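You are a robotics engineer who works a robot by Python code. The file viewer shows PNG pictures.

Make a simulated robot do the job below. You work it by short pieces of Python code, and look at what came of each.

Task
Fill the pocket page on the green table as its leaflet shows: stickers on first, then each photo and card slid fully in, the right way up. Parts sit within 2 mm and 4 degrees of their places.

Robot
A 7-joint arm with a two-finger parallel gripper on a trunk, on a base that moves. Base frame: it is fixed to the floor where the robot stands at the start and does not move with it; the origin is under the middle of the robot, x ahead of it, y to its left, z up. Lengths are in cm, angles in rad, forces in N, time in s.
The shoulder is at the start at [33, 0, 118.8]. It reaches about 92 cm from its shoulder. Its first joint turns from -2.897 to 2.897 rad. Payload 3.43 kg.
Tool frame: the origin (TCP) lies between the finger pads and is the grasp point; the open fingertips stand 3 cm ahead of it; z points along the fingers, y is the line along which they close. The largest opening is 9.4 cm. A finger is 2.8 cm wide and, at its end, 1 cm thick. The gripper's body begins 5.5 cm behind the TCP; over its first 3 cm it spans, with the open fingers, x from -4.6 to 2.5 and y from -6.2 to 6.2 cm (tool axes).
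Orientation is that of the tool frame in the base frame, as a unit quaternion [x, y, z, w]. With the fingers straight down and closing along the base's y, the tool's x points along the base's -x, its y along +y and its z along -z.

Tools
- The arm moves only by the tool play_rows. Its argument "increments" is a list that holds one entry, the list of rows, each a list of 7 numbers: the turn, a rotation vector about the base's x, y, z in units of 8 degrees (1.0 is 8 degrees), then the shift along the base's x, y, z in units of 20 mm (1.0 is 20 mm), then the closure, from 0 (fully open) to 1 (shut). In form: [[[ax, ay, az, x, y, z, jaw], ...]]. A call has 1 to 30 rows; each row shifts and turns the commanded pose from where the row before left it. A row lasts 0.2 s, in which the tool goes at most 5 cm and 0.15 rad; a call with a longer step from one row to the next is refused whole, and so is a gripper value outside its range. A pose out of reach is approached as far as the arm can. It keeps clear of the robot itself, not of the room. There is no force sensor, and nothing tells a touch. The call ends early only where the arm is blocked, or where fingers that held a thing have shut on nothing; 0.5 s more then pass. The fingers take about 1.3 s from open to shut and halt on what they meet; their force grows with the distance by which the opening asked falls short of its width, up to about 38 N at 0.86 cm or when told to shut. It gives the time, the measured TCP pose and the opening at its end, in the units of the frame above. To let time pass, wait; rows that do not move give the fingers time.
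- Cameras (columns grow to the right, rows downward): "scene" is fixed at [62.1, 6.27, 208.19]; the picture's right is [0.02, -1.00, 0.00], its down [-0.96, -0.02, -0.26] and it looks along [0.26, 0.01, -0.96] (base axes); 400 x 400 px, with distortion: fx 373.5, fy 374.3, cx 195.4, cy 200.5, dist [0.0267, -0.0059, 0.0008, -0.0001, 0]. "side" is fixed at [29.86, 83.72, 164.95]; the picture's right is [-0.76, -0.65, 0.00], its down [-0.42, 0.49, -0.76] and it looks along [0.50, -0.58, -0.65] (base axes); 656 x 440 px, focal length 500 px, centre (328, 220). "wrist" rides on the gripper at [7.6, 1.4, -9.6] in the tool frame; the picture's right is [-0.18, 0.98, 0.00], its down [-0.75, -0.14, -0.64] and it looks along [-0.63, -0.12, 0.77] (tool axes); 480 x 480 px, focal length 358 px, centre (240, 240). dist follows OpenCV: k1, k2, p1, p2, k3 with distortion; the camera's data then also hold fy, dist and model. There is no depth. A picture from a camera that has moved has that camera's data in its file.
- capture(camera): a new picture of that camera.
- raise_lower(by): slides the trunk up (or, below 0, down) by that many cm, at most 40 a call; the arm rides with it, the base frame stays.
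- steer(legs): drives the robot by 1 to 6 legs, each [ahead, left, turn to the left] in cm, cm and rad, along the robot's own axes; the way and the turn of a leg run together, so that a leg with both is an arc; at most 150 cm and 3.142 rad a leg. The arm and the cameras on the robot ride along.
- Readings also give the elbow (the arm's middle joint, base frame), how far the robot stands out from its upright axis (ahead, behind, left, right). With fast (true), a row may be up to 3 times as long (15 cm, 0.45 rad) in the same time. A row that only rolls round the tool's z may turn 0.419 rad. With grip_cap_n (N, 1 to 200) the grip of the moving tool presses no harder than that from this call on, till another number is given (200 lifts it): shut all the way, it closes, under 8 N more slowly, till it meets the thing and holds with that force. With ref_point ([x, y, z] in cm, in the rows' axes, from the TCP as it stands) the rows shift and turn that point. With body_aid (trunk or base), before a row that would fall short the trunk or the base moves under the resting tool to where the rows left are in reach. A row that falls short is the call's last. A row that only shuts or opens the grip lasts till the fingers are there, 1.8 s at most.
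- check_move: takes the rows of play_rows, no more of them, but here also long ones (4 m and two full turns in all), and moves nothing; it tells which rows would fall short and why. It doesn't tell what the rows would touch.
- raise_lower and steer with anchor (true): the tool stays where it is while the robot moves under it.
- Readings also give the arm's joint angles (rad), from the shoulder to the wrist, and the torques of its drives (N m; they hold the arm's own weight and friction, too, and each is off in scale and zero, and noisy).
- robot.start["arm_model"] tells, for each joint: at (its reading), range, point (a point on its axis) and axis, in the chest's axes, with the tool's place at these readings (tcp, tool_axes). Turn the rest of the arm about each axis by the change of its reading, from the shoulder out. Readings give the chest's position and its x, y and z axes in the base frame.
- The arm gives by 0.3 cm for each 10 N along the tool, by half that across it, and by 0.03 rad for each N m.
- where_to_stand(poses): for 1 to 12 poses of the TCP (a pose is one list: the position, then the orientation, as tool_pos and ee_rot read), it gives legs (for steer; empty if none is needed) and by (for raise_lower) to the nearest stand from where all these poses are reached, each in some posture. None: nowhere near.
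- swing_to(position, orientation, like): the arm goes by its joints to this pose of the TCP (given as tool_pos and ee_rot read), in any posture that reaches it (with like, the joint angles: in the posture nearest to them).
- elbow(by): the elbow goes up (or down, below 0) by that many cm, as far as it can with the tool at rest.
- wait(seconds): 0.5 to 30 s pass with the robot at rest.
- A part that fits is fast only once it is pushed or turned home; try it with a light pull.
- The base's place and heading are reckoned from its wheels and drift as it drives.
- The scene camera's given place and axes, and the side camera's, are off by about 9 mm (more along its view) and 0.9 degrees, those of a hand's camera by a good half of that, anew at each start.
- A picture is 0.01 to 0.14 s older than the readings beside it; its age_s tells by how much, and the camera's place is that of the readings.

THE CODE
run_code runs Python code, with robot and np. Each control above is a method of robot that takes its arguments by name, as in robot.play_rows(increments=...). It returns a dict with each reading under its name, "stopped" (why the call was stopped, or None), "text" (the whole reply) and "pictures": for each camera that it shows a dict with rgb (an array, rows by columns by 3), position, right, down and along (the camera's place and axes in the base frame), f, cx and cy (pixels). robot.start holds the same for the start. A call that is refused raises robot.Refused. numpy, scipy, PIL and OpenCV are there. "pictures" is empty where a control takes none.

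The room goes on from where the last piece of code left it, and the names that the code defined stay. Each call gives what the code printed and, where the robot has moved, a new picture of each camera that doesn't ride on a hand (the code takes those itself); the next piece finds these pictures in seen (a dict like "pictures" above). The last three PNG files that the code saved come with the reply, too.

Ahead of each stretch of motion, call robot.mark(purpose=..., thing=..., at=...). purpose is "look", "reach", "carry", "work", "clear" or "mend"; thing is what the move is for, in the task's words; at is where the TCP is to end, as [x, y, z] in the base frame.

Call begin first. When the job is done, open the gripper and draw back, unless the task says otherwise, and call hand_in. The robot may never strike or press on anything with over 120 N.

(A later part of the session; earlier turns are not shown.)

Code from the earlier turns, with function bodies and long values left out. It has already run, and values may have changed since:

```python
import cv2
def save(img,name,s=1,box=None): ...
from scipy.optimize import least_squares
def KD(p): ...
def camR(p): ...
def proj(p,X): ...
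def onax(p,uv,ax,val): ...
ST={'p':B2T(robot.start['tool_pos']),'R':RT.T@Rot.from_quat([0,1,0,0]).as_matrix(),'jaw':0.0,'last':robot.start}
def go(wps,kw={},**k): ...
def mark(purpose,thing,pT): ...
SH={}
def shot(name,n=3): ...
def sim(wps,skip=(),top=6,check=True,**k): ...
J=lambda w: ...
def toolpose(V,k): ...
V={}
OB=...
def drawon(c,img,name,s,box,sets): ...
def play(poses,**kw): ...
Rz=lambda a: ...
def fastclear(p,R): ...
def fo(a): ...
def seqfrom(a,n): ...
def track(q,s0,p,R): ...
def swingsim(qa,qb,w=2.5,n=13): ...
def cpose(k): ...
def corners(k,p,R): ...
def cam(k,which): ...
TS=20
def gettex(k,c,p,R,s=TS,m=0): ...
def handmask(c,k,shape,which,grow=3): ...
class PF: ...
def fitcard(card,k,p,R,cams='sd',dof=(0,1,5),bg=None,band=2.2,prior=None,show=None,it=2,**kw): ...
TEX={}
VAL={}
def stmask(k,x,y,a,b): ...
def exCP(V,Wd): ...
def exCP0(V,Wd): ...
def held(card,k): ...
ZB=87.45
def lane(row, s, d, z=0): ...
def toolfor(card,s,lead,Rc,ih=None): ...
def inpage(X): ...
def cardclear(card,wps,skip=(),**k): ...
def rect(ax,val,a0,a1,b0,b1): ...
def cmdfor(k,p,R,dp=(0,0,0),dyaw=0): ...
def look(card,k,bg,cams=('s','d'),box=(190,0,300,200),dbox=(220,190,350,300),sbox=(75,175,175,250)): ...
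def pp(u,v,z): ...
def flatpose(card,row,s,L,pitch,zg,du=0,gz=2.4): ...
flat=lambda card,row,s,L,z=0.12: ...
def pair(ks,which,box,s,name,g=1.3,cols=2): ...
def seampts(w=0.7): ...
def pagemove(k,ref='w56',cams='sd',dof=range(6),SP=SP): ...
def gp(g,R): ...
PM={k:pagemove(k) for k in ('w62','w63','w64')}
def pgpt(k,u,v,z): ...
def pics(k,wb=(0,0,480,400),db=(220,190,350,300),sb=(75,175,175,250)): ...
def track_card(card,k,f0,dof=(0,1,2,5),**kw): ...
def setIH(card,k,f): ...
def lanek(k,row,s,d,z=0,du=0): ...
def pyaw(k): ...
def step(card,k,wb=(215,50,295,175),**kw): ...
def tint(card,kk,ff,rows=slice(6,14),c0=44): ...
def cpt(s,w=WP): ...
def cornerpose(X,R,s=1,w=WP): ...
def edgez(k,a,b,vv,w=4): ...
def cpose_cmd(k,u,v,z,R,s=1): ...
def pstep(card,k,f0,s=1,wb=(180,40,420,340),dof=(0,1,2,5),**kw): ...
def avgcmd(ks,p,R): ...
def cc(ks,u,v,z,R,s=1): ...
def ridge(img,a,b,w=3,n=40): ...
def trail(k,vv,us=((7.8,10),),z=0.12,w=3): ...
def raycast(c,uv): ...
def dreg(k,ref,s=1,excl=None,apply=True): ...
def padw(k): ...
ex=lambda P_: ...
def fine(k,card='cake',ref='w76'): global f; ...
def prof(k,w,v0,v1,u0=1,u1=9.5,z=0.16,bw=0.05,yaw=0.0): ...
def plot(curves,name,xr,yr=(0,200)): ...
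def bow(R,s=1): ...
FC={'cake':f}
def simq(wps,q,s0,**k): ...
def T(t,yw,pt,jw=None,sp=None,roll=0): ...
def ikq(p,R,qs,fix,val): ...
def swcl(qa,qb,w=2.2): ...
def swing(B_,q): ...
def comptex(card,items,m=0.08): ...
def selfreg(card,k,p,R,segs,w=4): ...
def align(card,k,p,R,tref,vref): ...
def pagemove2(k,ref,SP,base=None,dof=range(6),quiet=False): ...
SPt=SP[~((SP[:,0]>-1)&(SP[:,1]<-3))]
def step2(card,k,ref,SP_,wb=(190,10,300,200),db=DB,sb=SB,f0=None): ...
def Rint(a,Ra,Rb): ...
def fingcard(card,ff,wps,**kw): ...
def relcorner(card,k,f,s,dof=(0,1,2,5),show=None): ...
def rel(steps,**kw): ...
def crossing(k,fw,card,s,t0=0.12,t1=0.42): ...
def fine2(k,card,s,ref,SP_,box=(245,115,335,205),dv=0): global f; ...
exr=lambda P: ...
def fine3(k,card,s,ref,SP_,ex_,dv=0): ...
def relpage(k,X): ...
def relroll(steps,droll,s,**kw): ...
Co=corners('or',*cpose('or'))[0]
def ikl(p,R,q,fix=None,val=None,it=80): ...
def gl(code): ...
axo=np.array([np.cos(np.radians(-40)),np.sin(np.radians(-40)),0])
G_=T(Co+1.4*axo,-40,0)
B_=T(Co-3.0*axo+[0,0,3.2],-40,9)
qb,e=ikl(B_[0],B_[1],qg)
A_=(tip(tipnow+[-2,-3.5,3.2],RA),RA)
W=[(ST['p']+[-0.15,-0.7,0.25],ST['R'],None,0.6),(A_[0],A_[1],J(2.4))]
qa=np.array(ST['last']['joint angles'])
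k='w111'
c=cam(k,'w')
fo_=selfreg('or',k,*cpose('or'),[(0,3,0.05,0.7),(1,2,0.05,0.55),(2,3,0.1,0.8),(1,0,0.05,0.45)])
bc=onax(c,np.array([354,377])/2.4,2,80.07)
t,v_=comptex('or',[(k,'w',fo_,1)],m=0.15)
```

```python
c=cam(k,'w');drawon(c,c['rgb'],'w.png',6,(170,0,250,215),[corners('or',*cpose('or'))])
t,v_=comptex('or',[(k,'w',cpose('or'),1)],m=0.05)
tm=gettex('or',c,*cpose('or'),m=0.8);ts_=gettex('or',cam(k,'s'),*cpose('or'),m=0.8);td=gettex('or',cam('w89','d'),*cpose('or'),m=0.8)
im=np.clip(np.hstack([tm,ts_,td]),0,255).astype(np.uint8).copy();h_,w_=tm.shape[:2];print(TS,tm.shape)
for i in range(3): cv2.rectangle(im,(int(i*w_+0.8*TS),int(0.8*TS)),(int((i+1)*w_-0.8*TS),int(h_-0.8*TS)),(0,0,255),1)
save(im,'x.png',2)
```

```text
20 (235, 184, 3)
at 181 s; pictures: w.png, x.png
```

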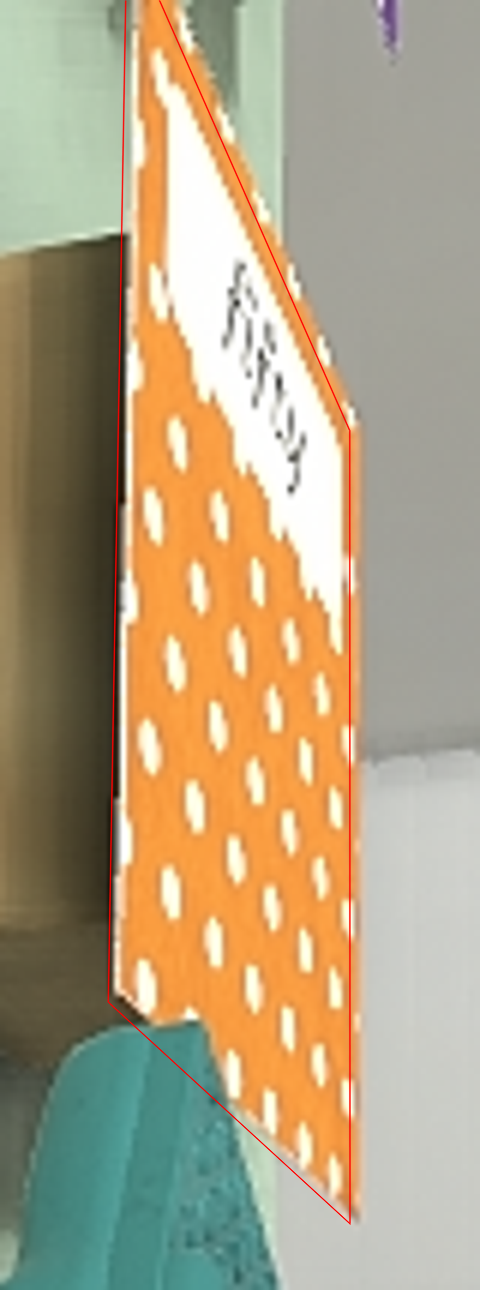

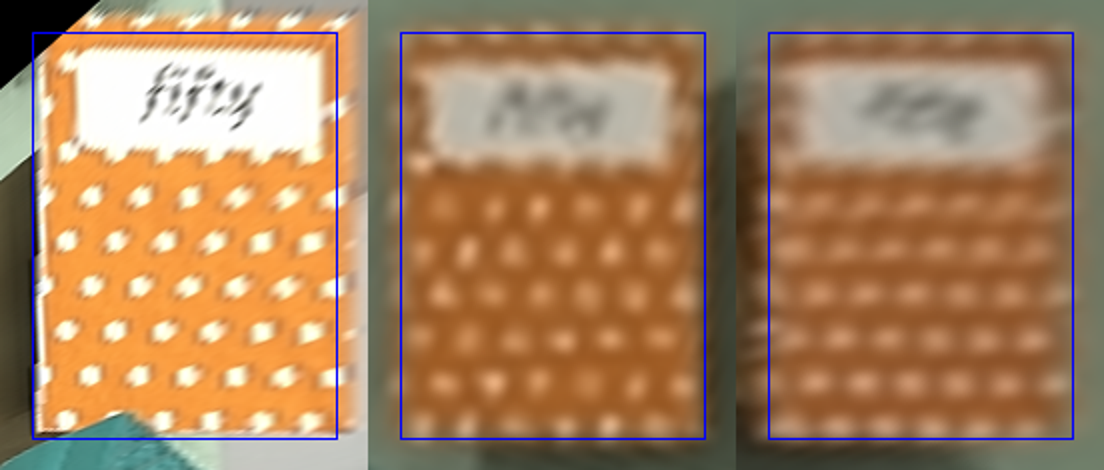

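```python
from scipy import ndimage as ndi
tm=gettex('or',c,*cpose('or'),s=40,m=0.8);bl=np.clip((tm[...,2]-90)/140,0,1)
pts_,lat=[],[]
for j,y in enumerate([197,242,286,331,376]):
    for i in range(6):
        x=(91+49.2*i) if j%2==0 else (66+49.2*i)
        if x>320: continue
        xx,yy=x,y
        for _ in range(3):
            Y_,X_=np.mgrid[int(yy)-16:int(yy)+17,int(xx)-18:int(xx)+19];w_=bl[Y_,X_];xx,yy=(w_*X_).sum()/w_.sum(),(w_*Y_).sum()/w_.sum()
        pts_.append((xx,yy));lat.append(((i+(1 if j%2==0 else .5))*48+60,j*44+220))
Hh,_=cv2.findHomography(np.array(pts_),np.array(lat,float));print(np.abs(cv2.perspectiveTransform(np.array(pts_)[None],Hh)[0]-lat).max())
rect=cv2.warpPerspective(tm,Hh,(430,500),flags=cv2.INTER_CUBIC);im=np.clip(rect,0,255).astype(np.uint8)
save(im,'x.png',2.4)
print('left',np.round(rect[255:275,52:70].mean(0)).astype(int).tolist())
print('right',np.round(rect[340:362,356:378].mean(0)[:,0]).astype(int).tolist())
print('top',np.round(rect[30:60,170:190].mean(1)[:,2]).astype(int).tolist())
print('bot',np.round(rect[440:460,296:306].mean(1)[:,2]).astype(int).tolist())
```

```text
0.7504606869692338
left [[28, 17, 2], [35, 23, 8], [57, 45, 30], [91, 82, 68], [131, 127, 113], [173, 172, 159], [212, 213, 198], [244, 242, 224], [264, 254, 229], [267, 247, 214], [258, 226, 187], [243, 199, 152], [229, 172, 119], [220, 152, 92], [217, 141, 77], [216, 136, 69], [216, 134, 66], [217, 136, 67]]
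right [238, 239, 240, 240, 240, 240, 239, 238, 236, 234, 232, 230, 228, 225, 222, 220, 217, 215, 213, 211, 209, 207]
top [175, 175, 175, 175, 174, 173, 171, 170, 168, 166, 164, 162, 158, 153, 146, 138, 127, 116, 107, 98, 92, 87, 85, 83, 81, 80, 78, 76, 74, 74]
bot [72, 73, 74, 75, 78, 80, 84, 92, 107, 127, 149, 165, 174, 180, 185, 189, 191, 193, 194, 194]
at 181 s; pictures: x.png
```

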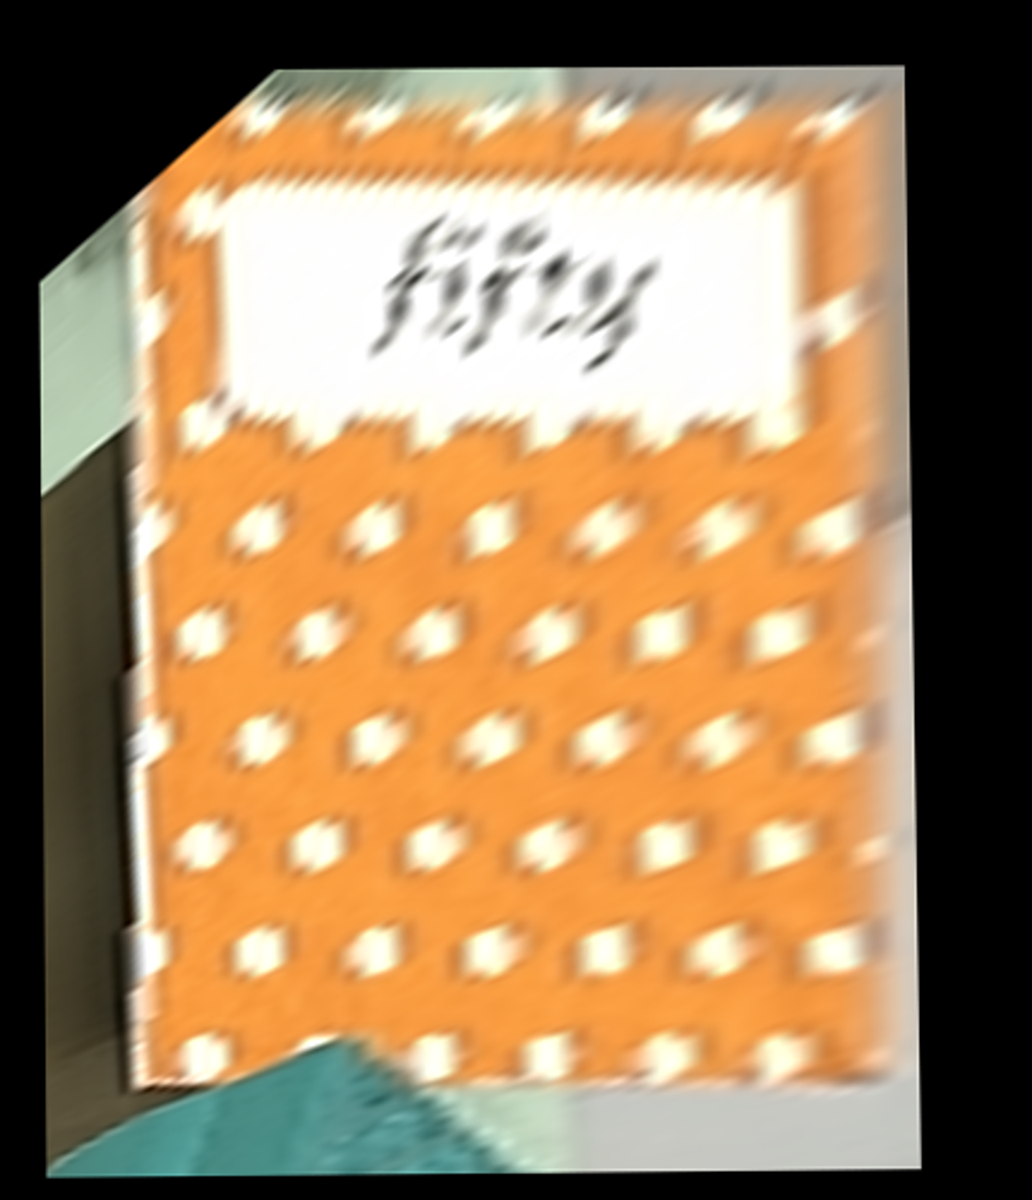

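```python
S_=100;X_,Y_=np.meshgrid((np.arange(762)+.5)/S_,(np.arange(1015)+.5)/S_);m_=np.zeros(X_.shape,bool)
for j in range(10):
    for i in range(8): m_|=np.hypot(X_-(i*1.2+(j%2)*.6),Y_-j*1.1)<0.225
tx=np.zeros(X_.shape+(3,),np.float32)+[240,150,62];tx[m_]=[300,280,235];lab_=(X_>0.8)&(X_<6.82)&(Y_>0.8)&(Y_<3.24);tx[lab_]=[285,285,275]
rr=cv2.resize(rect[44:450,60:365],(762,1015),interpolation=cv2.INTER_CUBIC);inn=(X_>1.8)&(X_<5.9)&(Y_>1.05)&(Y_<2.95);tx[inn]=rr[inn]*np.array([285,285,275])/254
TEX['or']=cv2.resize(tx,(152,203),interpolation=cv2.INTER_AREA);VAL['or']=None
f=fitcard('or',k,*cpose('or'),cams='sd',dof=(0,1,2,5),band=-1.5,show='y.png')
f2=fitcard('or','w89',*cpose('or'),cams='sd',dof=(0,1,2,5),band=-1.5)
fw=fitcard('or',k,cpose('or')[0]+[0,0,.08],cpose('or')[1],cams='w',dof=(0,1,2,5),band=-4,it=3,show='x.png')
fw6=fitcard('or',k,*fw,cams='w',dof=range(6),band=-4,it=2);print(cpose('or')[0])
```

```text
or w111 sd p [ 81.259 -51.318  83.532] rot [0.    0.    0.299] sd [0.005 0.008 0.01  0.016] blur [ 0.316  0.19   0.29  -0.069] rms 2.7
or w89 sd p [ 81.258 -51.318  83.532] rot [0.    0.    0.283] sd [0.005 0.008 0.01  0.016] blur [ 0.313  0.184  0.29  -0.06 ] rms 2.7
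or w111 w p [ 81.209 -51.234  83.647] rot [0.    0.    0.054] sd [0.001 0.001 0.001 0.003] blur [0.    0.064] rms 4.3
or w111 w p [ 81.16  -51.157  83.671] rot [ 0.14   0.149 -0.139] sd [0.001 0.002 0.001 0.002 0.001 0.003] blur [0.004 0.065] rms 4.5
[ 81.26  -51.42   83.472]
at 181 s; pictures: y.png, x.png
```

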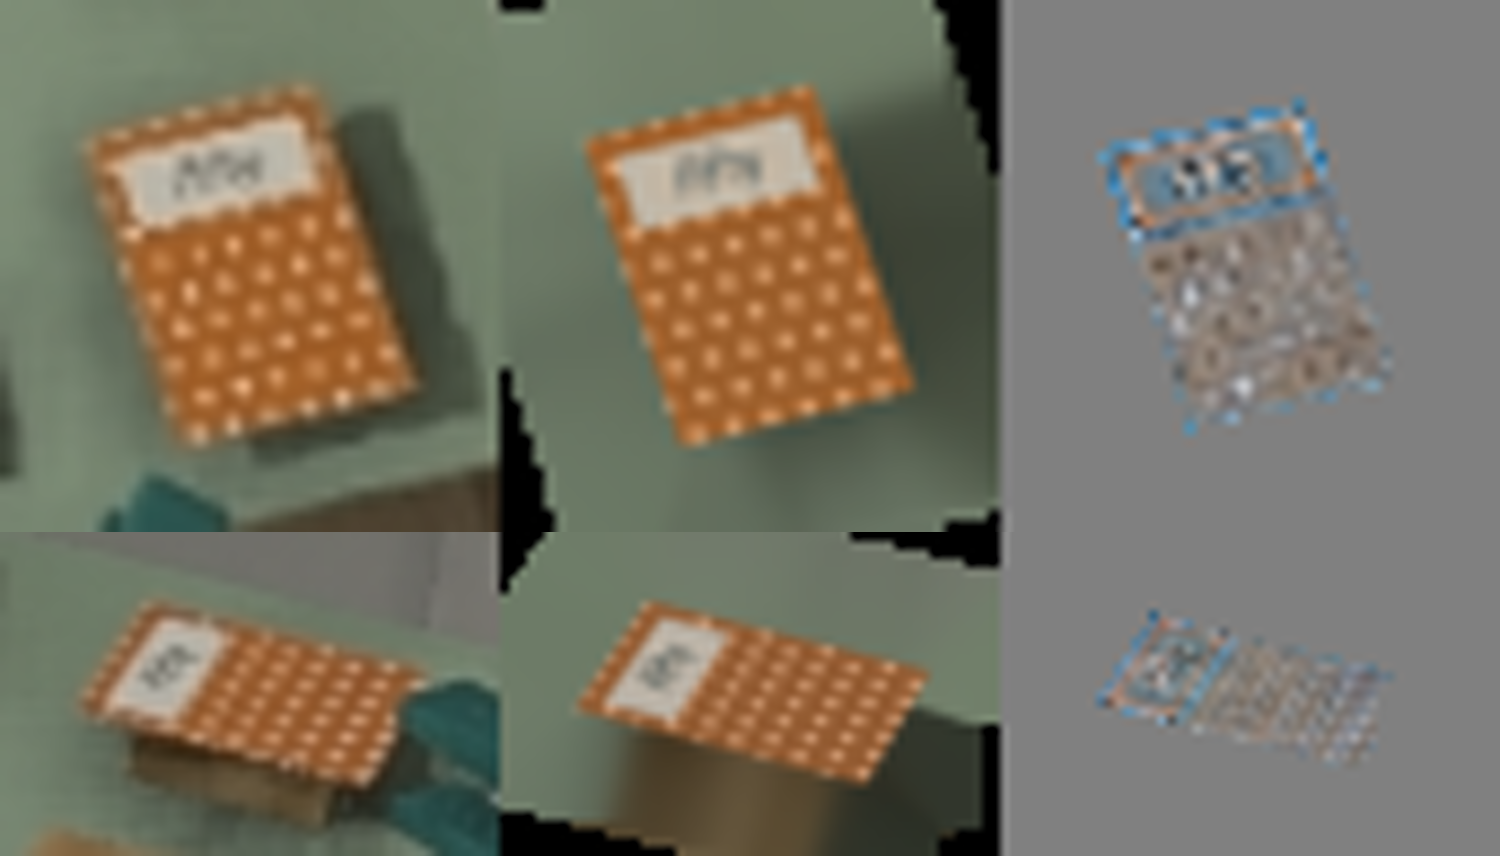

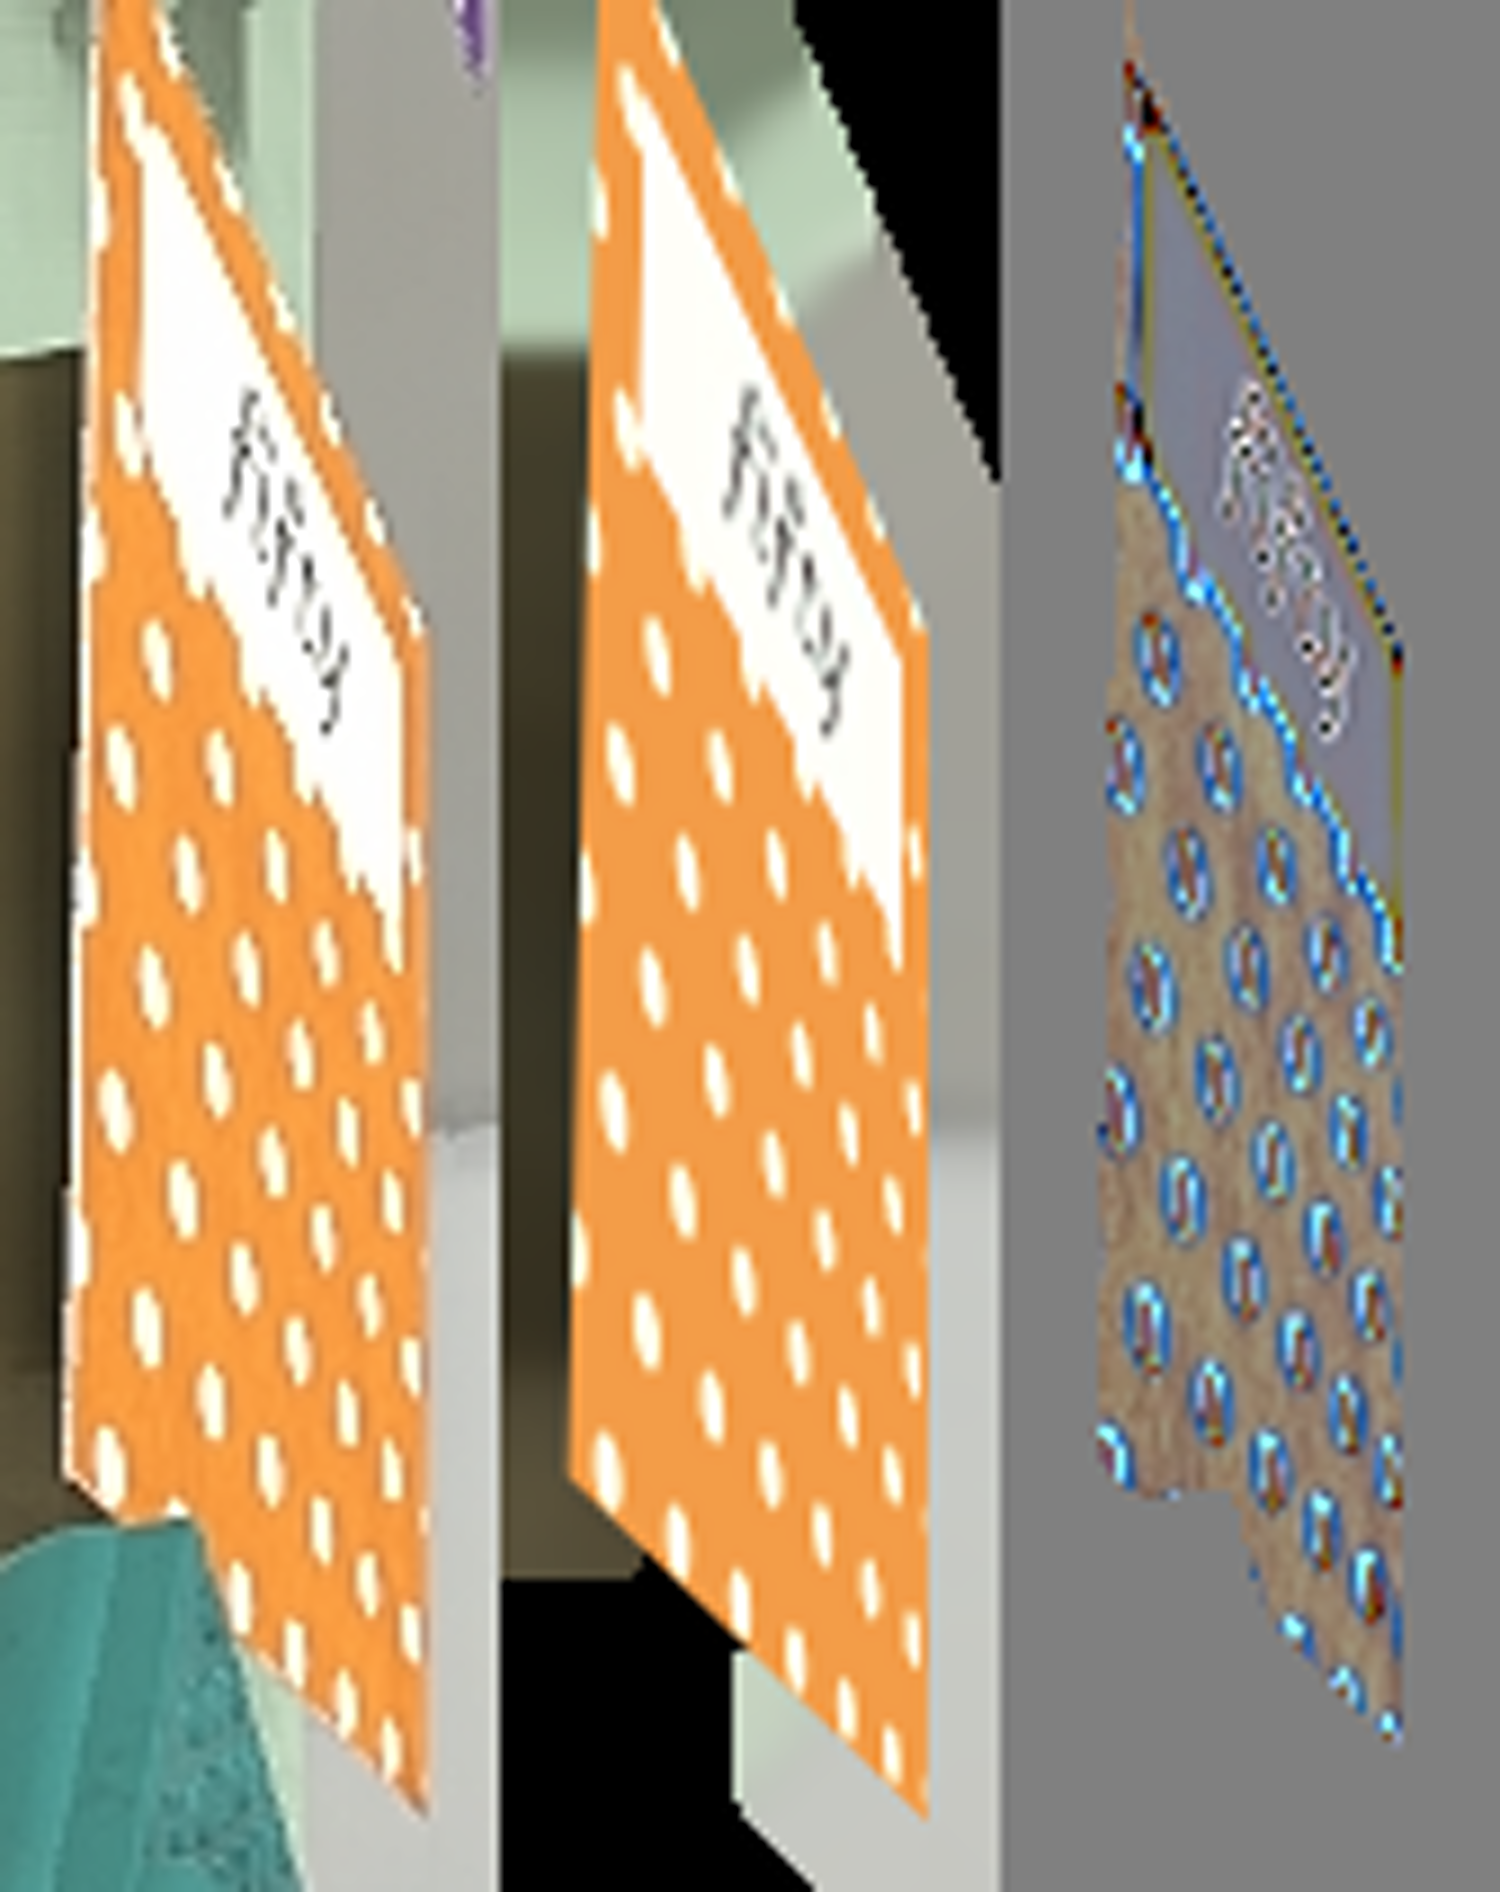

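```python
Cw=corners('or',*fw)[0]-[0,0,0.04]
def Tc(k,*a,**kw):
    t=T(*a,**kw);return (*cmdfor(k,t[0],t[1]),)+t[2:]
W=[Tc(k,Cw-2.3*axo+[0,0,0.8],-40,2.5),Tc(k,Cw-0.8*axo+[0,0,0.0],-40,0),Tc(k,Cw+1.45*axo,-40,0,None,0.9)]
sim(W,v=1.4,w=0.06,skip=('orange',));fingcard('or',fw,W,v=1.4,w=0.06)
go(W,v=1.4,w=0.06)
k='w112';shot(k,6);f=track_card('or',k,f)
c=cam(k,'w');p_,R_=toolpose(V,k);print(np.round((corners('or',*fw)-p_)@R_,2))
drawon(c,c['rgb'],'w.png',3.2,(120,0,400,360),[corners('or',*fw)]);save(SH[k]['d'],'d.png',9,(370,130,490,220))
```

```text
8 rows; end q [ 1.68  0.79 -1.88  1.91  2.35  0.78 -0.05] ik err 0.0
   [(('flo', 'table'), (0.83, 5)), (('rail', 'table'), (1.53, 7)), (('body', 'table'), (2.93, 7)), (('cam', 'cake'), (3.57, 7)), (('cam', 'table'), (3.73, 7)), (('flo', 'cake'), (4.39, 2))]
8 rows: every row is in reach
   fup [4.52, 3.74, 2.98, 1.75, 1.13, 1.08, 1.08, 1.08]
   flo [3.13, 2.81, 2.48, 1.8, 1.31, 1.27, 1.26, 1.26]
t 182.8 stopped None meas [ 74.927 -46.585  83.56 ] err [ 0.119 -0.131  0.022] rot err deg [0.475 0.051 0.034] w 2.49
   q [1.684, 0.78, -1.871, 1.911, 2.363, 0.77, -0.061] tau [-0.19, 10.16, 6.54, 5.15, -0.81, -0.14, -0.07] chest [33.03, 0.02, 118.76] base [0.0, 0.2, 0.002]
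w112 yaw 0.06 page [[-12.01, -38.09, -3.92], [-12.01, -45.71, -3.92], [-1.86, -45.7, -3.92], [-1.86, -38.08, -3.92]] 
    in hand [[0.04, -0.01, 1.55], [-5.78, 0.08, 6.48], [0.78, 0.11, 14.22], [6.6, 0.02, 9.3]]
[[ 0.1   0.1   1.46]
 [-5.74  0.19  6.36]
 [ 0.79  0.22 14.13]
 [ 6.62  0.13  9.23]]
at 183 s; pictures: scene, side, w.png, d.png
```

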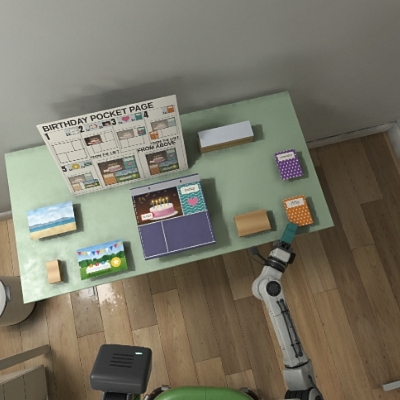

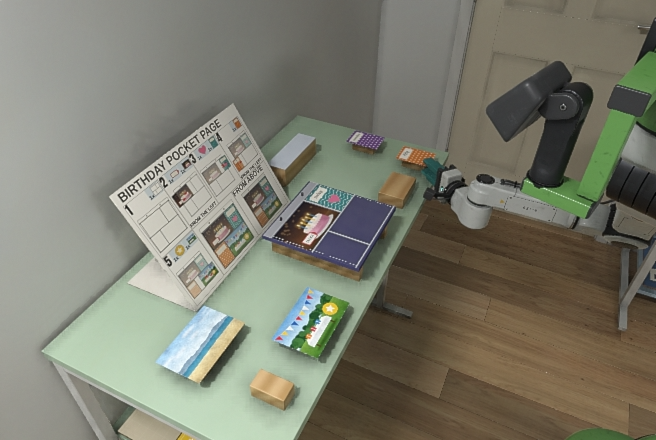

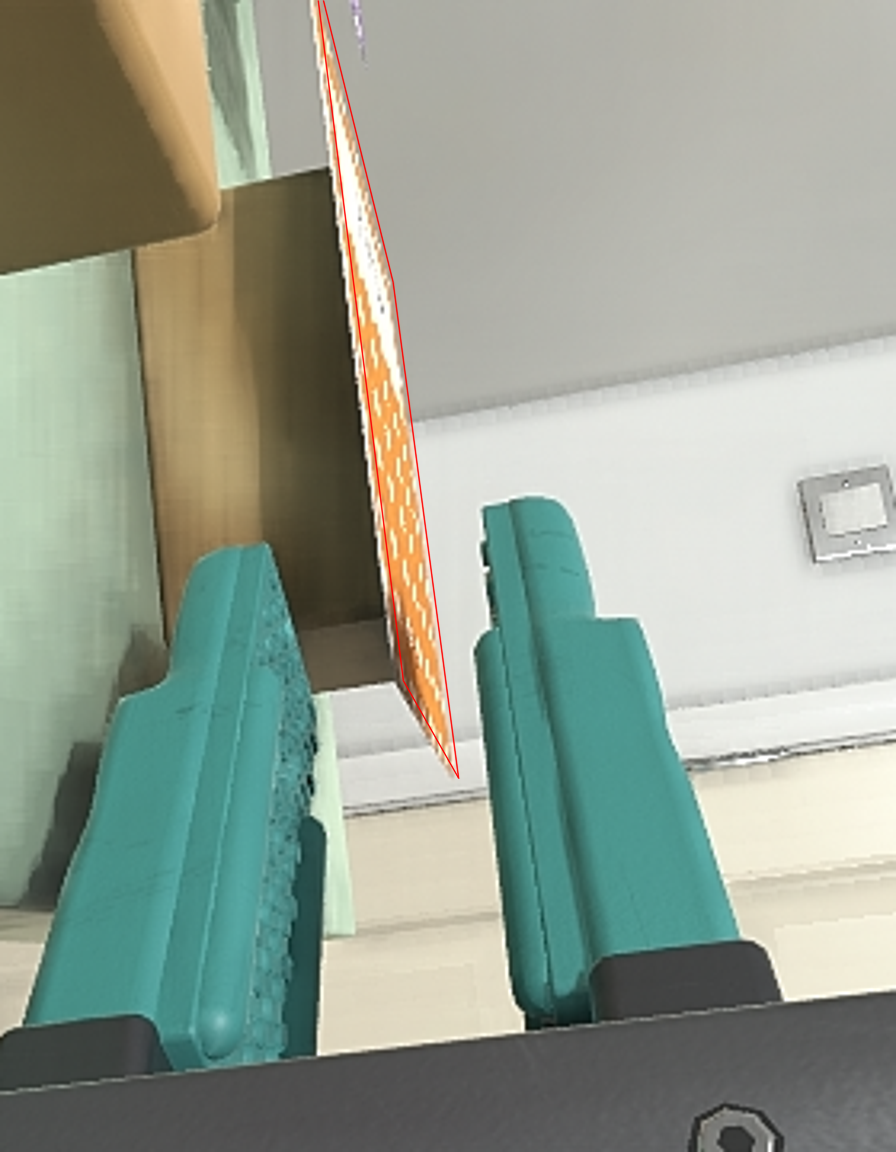

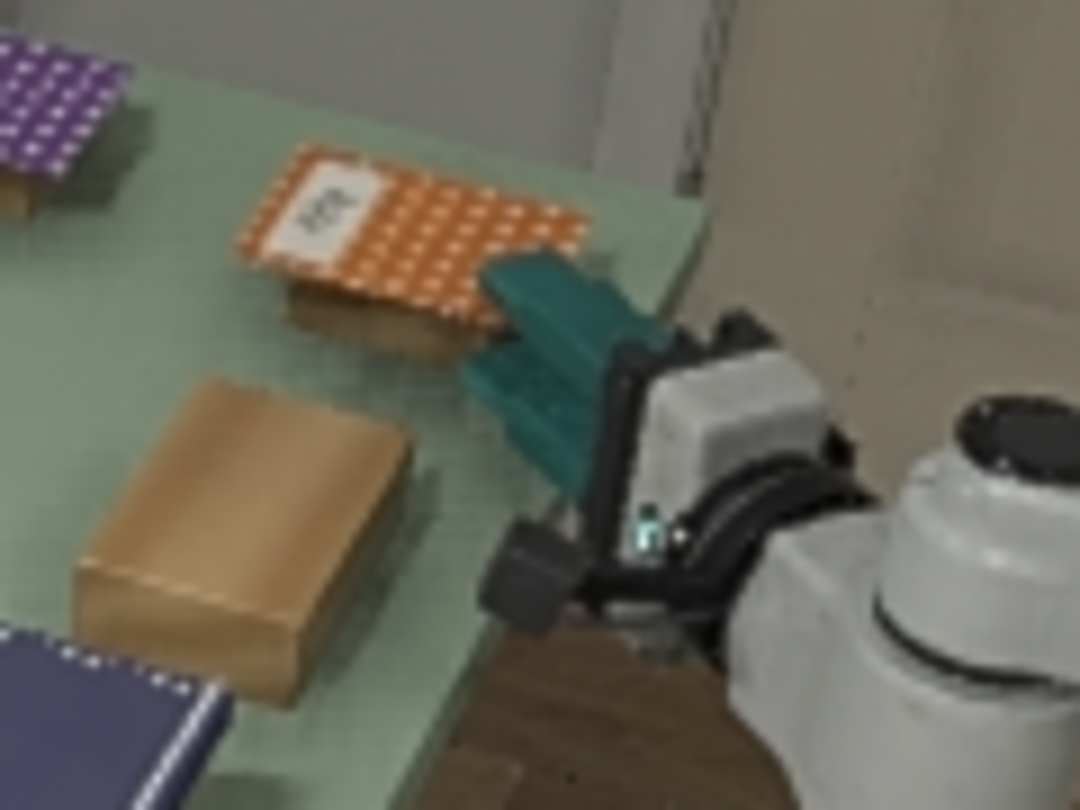

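```python
p_=ST['p']+[0,0,0.12]
play([(p_,ST['R'].copy(),J(1.9)),(p_,ST['R'].copy(),1.0)],grip_cap_n=12)
k='w113';shot(k,6);f=track_card('or',k,f);setIH('or',k,f)
c=cam(k,'w');drawon(c,c['rgb'],'w.png',4,(140,0,380,280),[corners('or',*held('or',k))])
OB['orange']=([77.7,-53.3,80],[84.9,-49.4,83.45])
PM[k]=PM['w110']
Rc=Rz(pyaw(k));IN=Rc[:,1];UU=Rc[:,0]
def cardwp(k,card,s,lead,Rc,sp=None): return (*cmdfor(k,*toolfor(card,s,np.array(lead,float),Rc)),None)+((sp,) if sp else ())
ld=lanek(k,-1,1,0.25,0.18,-0.035);print(ld)
l0=corners('or',*held('or',k))[[1,2]].mean(0);print(l0)
W=[cardwp(k,'or',1,l0+[0,0.3,2.0],Rc,1.5),cardwp(k,'or',1,[81.5,-48,90.2],Rc),cardwp(k,'or',1,[82,-35,91.6],Rc),cardwp(k,'or',1,[82.6,-8,91.4],Rc),cardwp(k,'or',1,ld+[0,-2.0,2.3],Rc),cardwp(k,'or',1,ld+[0,0.0,0.9],Rc,2)]
sim(W,v=4.2);cardclear('or',W,v=4.2);Q,em,_=simq(W,np.array(ST['last']['joint angles']),dict(ST),v=4.2);print(np.round(Q,2),em)
```

```text
t 184.7 stopped None meas [ 74.732 -46.501  83.69 ] err [-0.076 -0.047  0.032] rot err deg [-0.192  0.011  0.034] w 0.0
   q [1.686, 0.777, -1.871, 1.911, 2.349, 0.768, -0.059] tau [-0.07, 9.93, 6.12, 5.53, -0.85, 0.03, -0.12] chest [33.04, 0.02, 118.76] base [0.0, 0.2, 0.002]
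w113 yaw 0.03 page [[-12.0, -38.11, -3.8], [-12.0, -45.73, -3.8], [-1.85, -45.73, -3.8], [-1.85, -38.11, -3.8]] 
    in hand [[0.04, -0.05, 1.69], [-5.78, -0.05, 6.62], [0.78, -0.04, 14.36], [6.59, -0.05, 9.44]]
[82.735  2.307 87.63 ]
[ 81.284 -55.157  83.716]
18 rows; end q [ 1.28 -0.24 -2.27  1.87  1.46  1.38 -0.46] ik err 0.0
   [(('flo', 'orange'), (1.13, 0)), (('fup', 'orange'), (1.32, 0)), (('rail', 'table'), (1.5, 0)), (('flo', 'board'), (2.18, 14)), (('rail', 'garden'), (2.21, 17)), (('flo', 'table'), (2.64, 0))]
18 rows: every row is in reach
  card board [26.3, 26.0, 23.9, 19.8, 16.1, 12.2, 8.4, 5.2, 3.9, 3.9, 3.9, 3.8, 3.8, 3.7, 3.1, 2.2, 1.3, 0.8]
  card orange [0.6, 1.8, 4.1, 6.5, 8.6, 11.7, 15.3, 18.9, 22.7, 26.6, 30.6, 34.5, 38.5, 42.5, 46.9, 50.2, 51.6, 52.0]
[[ 1.69  0.78 -1.87  1.91  2.35  0.77 -0.06]
 [ 1.69  0.78 -1.87  1.93  2.37  0.78 -0.07]
 [ 1.68  0.8  -1.86  1.96  2.4   0.8  -0.1 ]
 [ 1.68  0.81 -1.86  2.04  2.46  0.87 -0.17]
 [ 1.67  0.79 -1.88  2.16  2.49  0.99 -0.25]
 [ 1.65  0.75 -1.91  2.23  2.46  1.07 -0.31]
 [ 1.62  0.69 -1.95  2.29  2.41  1.15 -0.36]
 [ 1.59  0.63 -2.    2.33  2.34  1.23 -0.41]
 [ 1.55  0.56 -2.05  2.35  2.26  1.29 -0.45]
 [ 1.5   0.49 -2.09  2.35  2.17  1.35 -0.49]
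 [ 1.44  0.41 -2.12  2.34  2.08  1.39 -0.52]
 [ 1.38  0.32 -2.14  2.32  1.98  1.42 -0.55]
 [ 1.33  0.22 -2.16  2.28  1.88  1.43 -0.58]
 [ 1.29  0.11 -2.17  2.22  1.79  1.42 -0.59]
 [ 1.26 -0.   -2.18  2.15  1.69  1.4  -0.59]
 [ 1.26 -0.12 -2.21  2.05  1.58  1.38 -0.56]
 [ 1.26 -0.21 -2.24  1.95  1.5   1.37 -0.51]
 [ 1.27 -0.24 -2.25  1.89  1.47  1.37 -0.47]
 [ 1.27 -0.25 -2.26  1.87  1.46  1.37 -0.45]] 0.0019442535860327947
at 185 s; pictures: scene, side, w.png
```

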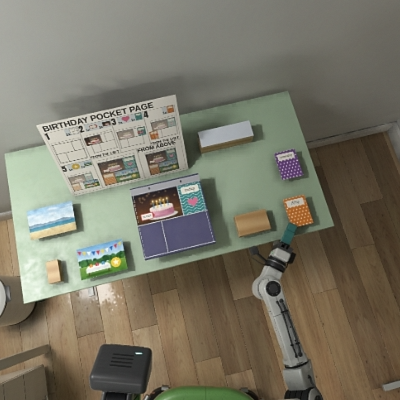

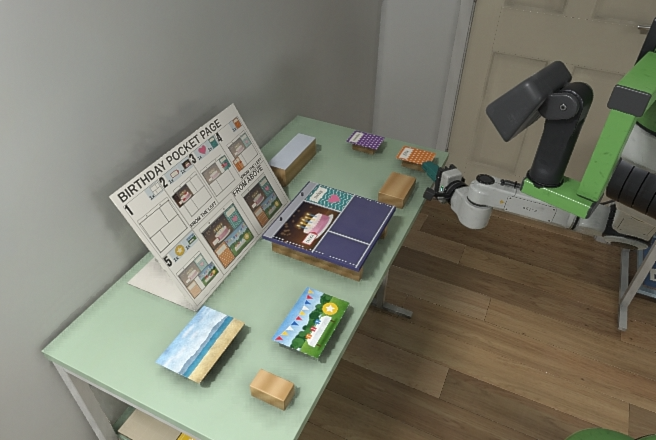

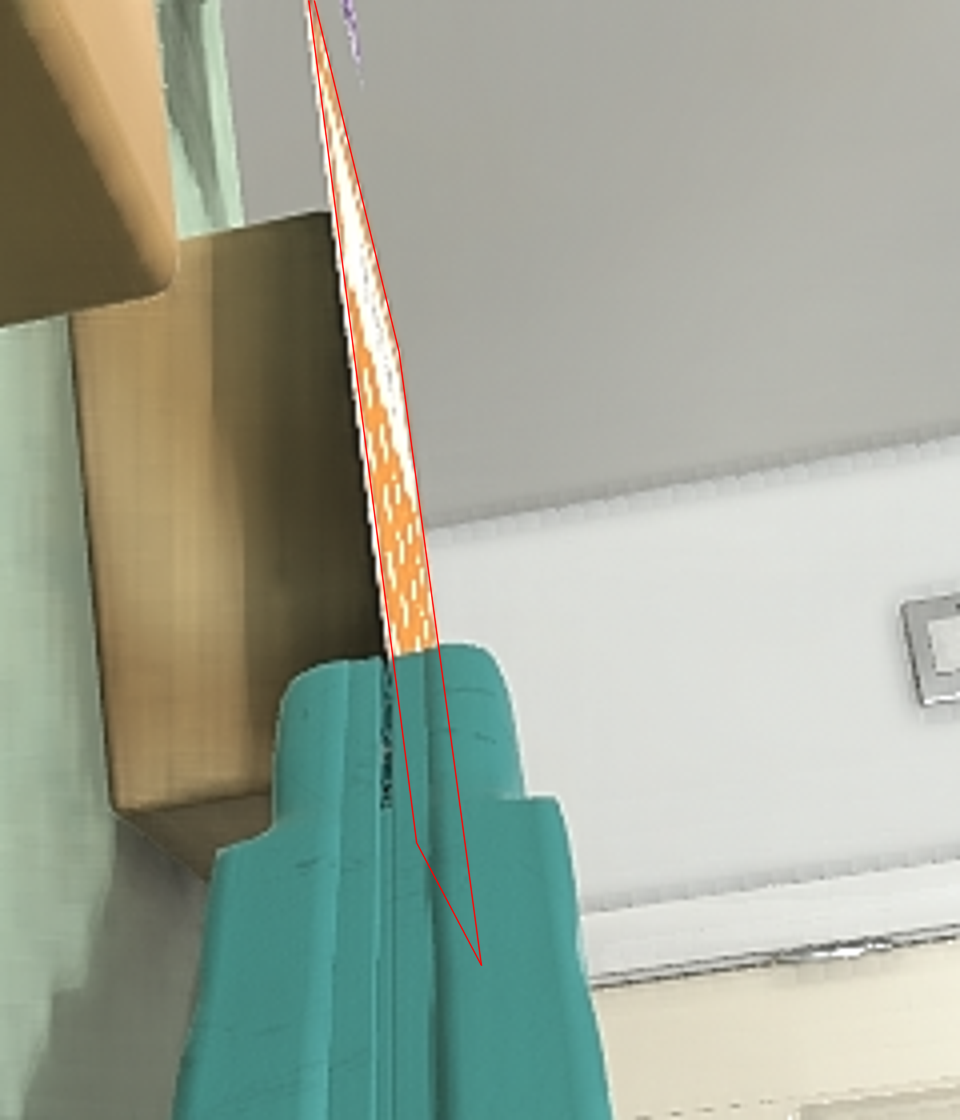

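```python
mark('carry','orange card to the front left pocket',cardwp(k,'or',1,ld,Rc)[0])
go(W,v=4.2)
DL=(220,215,350,315);SL=(100,200,200,280)
f=step2('or','w114','w89',SPt,wb=(170,0,330,260),db=DL,sb=SL)
```

```text
t 188.8 stopped None meas [76.233 10.894 88.49 ] err [-0.092 -0.164  0.029] rot err deg [-0.163  0.111 -0.05 ] w 0.0
   q [1.194, -0.265, -2.161, 1.874, 1.436, 1.342, -0.454] tau [0.07, -9.85, -2.21, 6.13, -0.92, -0.56, -0.08] chest [33.03, 0.05, 118.79] base [0.0, 0.2, 0.002]
w114 page t [ 0.014  0.122 -0.027] rot [ 0.191 -0.088 -0.337] dz BL,FL,FR,BR [ 0.03 -0.   -0.08 -0.05]
held [[-10.32, 19.32, 1.02], [-10.38, 11.7, 1.01], [-0.23, 11.61, 1.0], [-0.17, 19.23, 1.01]]
w114 yaw -0.45 page [[-10.48, 19.25, 1.08], [-10.54, 11.63, 1.07], [-0.39, 11.55, 1.06], [-0.33, 19.17, 1.07]] 
    in hand [[-0.12, 0.08, 1.62], [-5.94, 0.08, 6.54], [0.62, 0.08, 14.29], [6.44, 0.08, 9.36]]
   rel. to page [[-10.61, 19.06, 1.08], [-10.62, 11.44, 1.07], [-0.47, 11.43, 1.06], [-0.46, 19.05, 1.07]]
at 189 s; pictures: scene, side, d.png, s.png, w.png
```

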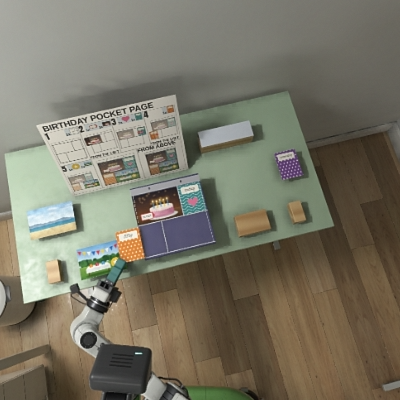

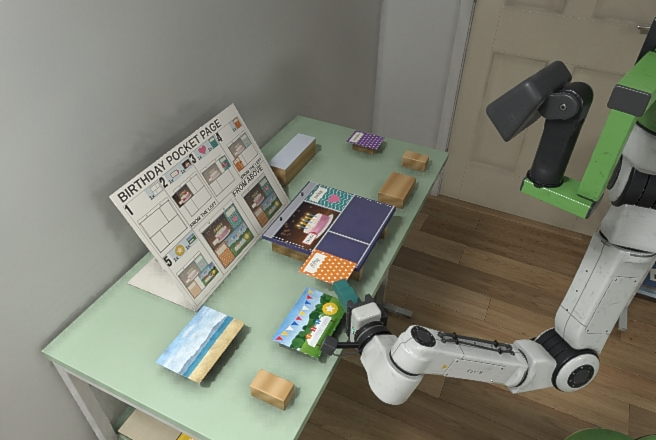

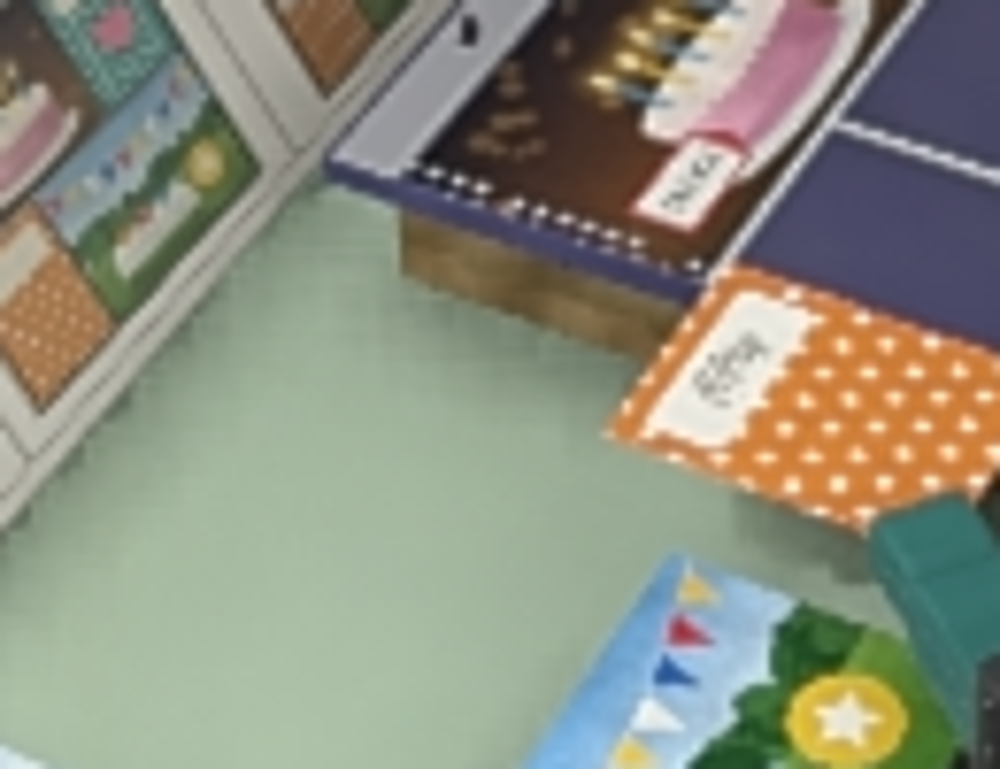

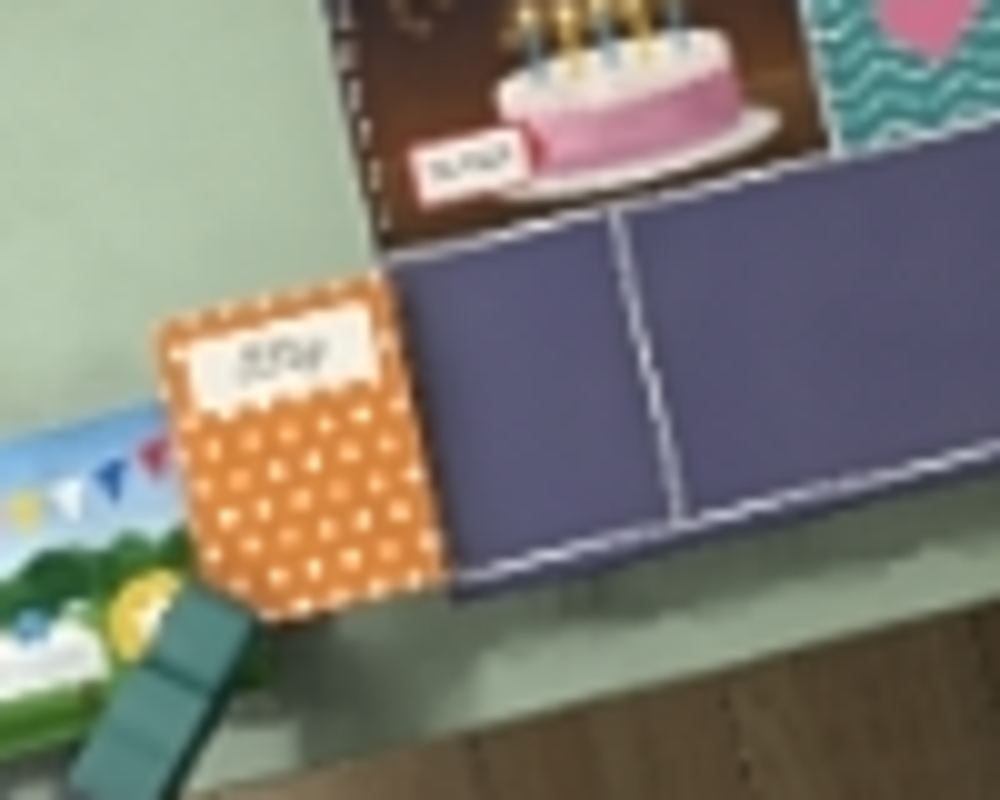

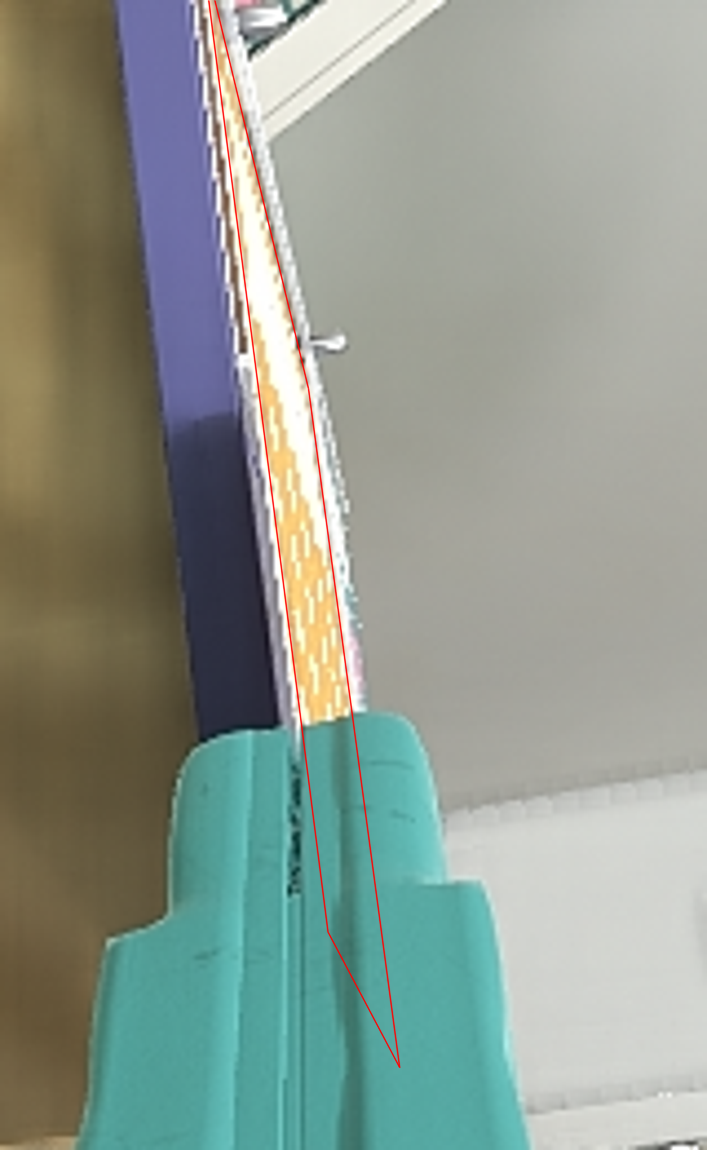

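```python
def pix(k,w,u0,u1,v0,v1,z):
    c=cam(k,w);uv=proj(c,[pp(u,v,z) for u in (u0,u1) for v in (v0,v1)]);x0,y0=np.floor(uv.min(0)).astype(int);x1,y1=np.ceil(uv.max(0)).astype(int)
    X,Y=np.meshgrid(np.arange(x0,x1+1),np.arange(y0,y1+1));K,D=KD(c);n=cv2.undistortPoints(np.c_[X.ravel(),Y.ravel()].astype(float)[:,None],K,D)[:,0];d=np.c_[n,np.ones(len(n))]@camR(c).T
    Q=inpage(c['position']+d*((ZB+z-c['position'][2])/d[:,2])[:,None]);m=(Q[:,0]>u0)&(Q[:,0]<u1)&(Q[:,1]>v0)&(Q[:,1]<v1);return Q[m],c['rgb'][Y.ravel(),X.ravel()][m].astype(float)
def linepos(k,w,ax_,u0,u1,v0,v1,z=0.25):
    Q,col=pix(k,w,u0,u1,v0,v1,z);x=Q[:,ax_];y=col[:,:2].mean(1)
    def fn(p): return p[0]+p[1]*np.tanh((x-p[3])/p[4])+p[2]*np.exp(-.5*((x-p[3])/p[4])**2)-y
    s=least_squares(fn,[np.median(y),0,60,x.mean(),.15]);return np.round(s.x[3],3),round(s.x[2]),round(abs(s.x[4]),2)
for kk in ('w89','w110','w113'):
  for w in 'sd':
    print(kk,w,'mid L',linepos(kk,w,0,-.6,.7,5,11),'front L',linepos(kk,w,0,-11.05,-10,5,11),'mid R',linepos(kk,w,0,-.7,.6,-3,3),'front R',linepos(kk,w,0,-11.1,-10.1,-11,-5),'lip L',linepos(kk,w,1,-10,-.6,10.7,11.75,.28),'lip R',linepos(kk,w,1,-10,-.6,-11.6,-10.6,.28),'div',linepos(kk,w,1,-10,-.6,3.2,4.5))
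```

```text
w89 s mid L (np.float64(-0.055), 101, np.float64(0.16)) front L (np.float64(-10.671), 96, np.float64(0.16)) mid R (np.float64(0.01), 98, np.float64(0.15)) front R (np.float64(-10.538), 92, np.float64(0.16)) lip L (np.float64(11.034), 13, np.float64(0.13)) lip R (np.float64(-11.382), 44, np.float64(0.15)) div (np.float64(3.673), 81, np.float64(0.16))
w89 d mid L (np.float64(-0.004), 141, np.float64(0.16)) front L (np.float64(-10.614), 136, np.float64(0.14)) mid R (np.float64(0.045), 136, np.float64(0.15)) front R (np.float64(-10.506), 124, np.float64(0.15)) lip L (np.float64(11.101), 129, np.float64(0.02)) lip R (np.float64(-11.136), -7, np.float64(0.1)) div (np.float64(3.684), 129, np.float64(0.21))
w110 s mid L (np.float64(0.065), 108, np.float64(0.16)) front L (np.float64(-10.535), 98, np.float64(0.15)) mid R (np.float64(0.01), 106, np.float64(0.15)) front R (np.float64(-10.657), 87, np.float64(0.16)) lip L (np.float64(11.33), 21, np.float64(0.09)) lip R (np.float64(-11.058), 48, np.float64(0.12)) div (np.float64(3.984), 80, np.float64(0.16))
w110 d mid L (np.float64(0.116), 146, np.float64(0.16)) front L (np.float64(-10.494), 136, np.float64(0.14)) mid R (np.float64(0.052), 135, np.float64(0.16)) front R (np.float64(-10.624), 121, np.float64(0.15)) lip L (np.float64(11.393), 68, np.float64(0.08)) lip R (np.float64(-10.993), 76, np.float64(0.03)) div (np.float64(4.0), 133, np.float64(0.19))
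w113 s mid L (np.float64(0.065), 108, np.float64(0.16)) front L (np.float64(-10.534), 98, np.float64(0.15)) mid R (np.float64(0.01), 106, np.float64(0.15)) front R (np.float64(-10.657), 87, np.float64(0.16)) lip L (np.float64(11.331), 21, np.float64(0.09)) lip R (np.float64(-11.057), 48, np.float64(0.12)) div (np.float64(3.985), 80, np.float64(0.16))
w113 d mid L (np.float64(0.116), 146, np.float64(0.16)) front L (np.float64(-10.494), 136, np.float64(0.14)) mid R (np.float64(0.052), 135, np.float64(0.16)) front R (np.float64(-10.623), 121, np.float64(0.15)) lip L (np.float64(11.393), 68, np.float64(0.08)) lip R (np.float64(-10.946), 15, np.float64(0.06)) div (np.float64(3.999), 134, np.float64(0.19))
at 189 s; pictures: none, as the robot has not moved
```

```python
rel([(0.12,0.06,-0.15),(0.13,0.06,-0.25),(0.03,0.02,-0.25),(0,0,-0.14),(0,0,-0.06)])
DL=(250,235,380,335)
f=step2('or','w115','w89',SPt,wb=(180,0,280,180),db=DL,sb=SL)
```

```text
t 190.1 stopped None meas [76.684 11.103 87.51 ] err [ 0.079 -0.096 -0.101] rot err deg [-0.163  0.111 -0.05 ] w 0.0
   q [1.164, -0.298, -2.098, 1.834, 1.408, 1.306, -0.419] tau [-0.09, -8.97, -3.4, 6.16, -0.92, -0.39, -0.07] chest [33.03, 0.04, 118.82] base [0.0, 0.2, 0.002]
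w115 page t [ 0.013  0.123 -0.027] rot [ 0.213 -0.09  -0.341] dz BL,FL,FR,BR [ 0.04  0.   -0.09 -0.05]
held [[-9.93, 19.49, 0.13], [-10.0, 11.87, 0.12], [0.15, 11.78, 0.11], [0.21, 19.4, 0.12]]
w115 yaw -0.46 page [[-10.07, 19.49, 0.16], [-10.14, 11.87, 0.16], [0.01, 11.79, 0.15], [0.08, 19.41, 0.15]] 
    in hand [[-0.06, 0.05, 1.59], [-5.87, 0.05, 6.52], [0.69, 0.05, 14.26], [6.51, 0.05, 9.33]]
   rel. to page [[-10.2, 19.31, 0.16], [-10.22, 11.69, 0.16], [-0.07, 11.66, 0.15], [-0.05, 19.28, 0.15]]
at 190 s; pictures: scene, side, d.png, s.png, w.png
```

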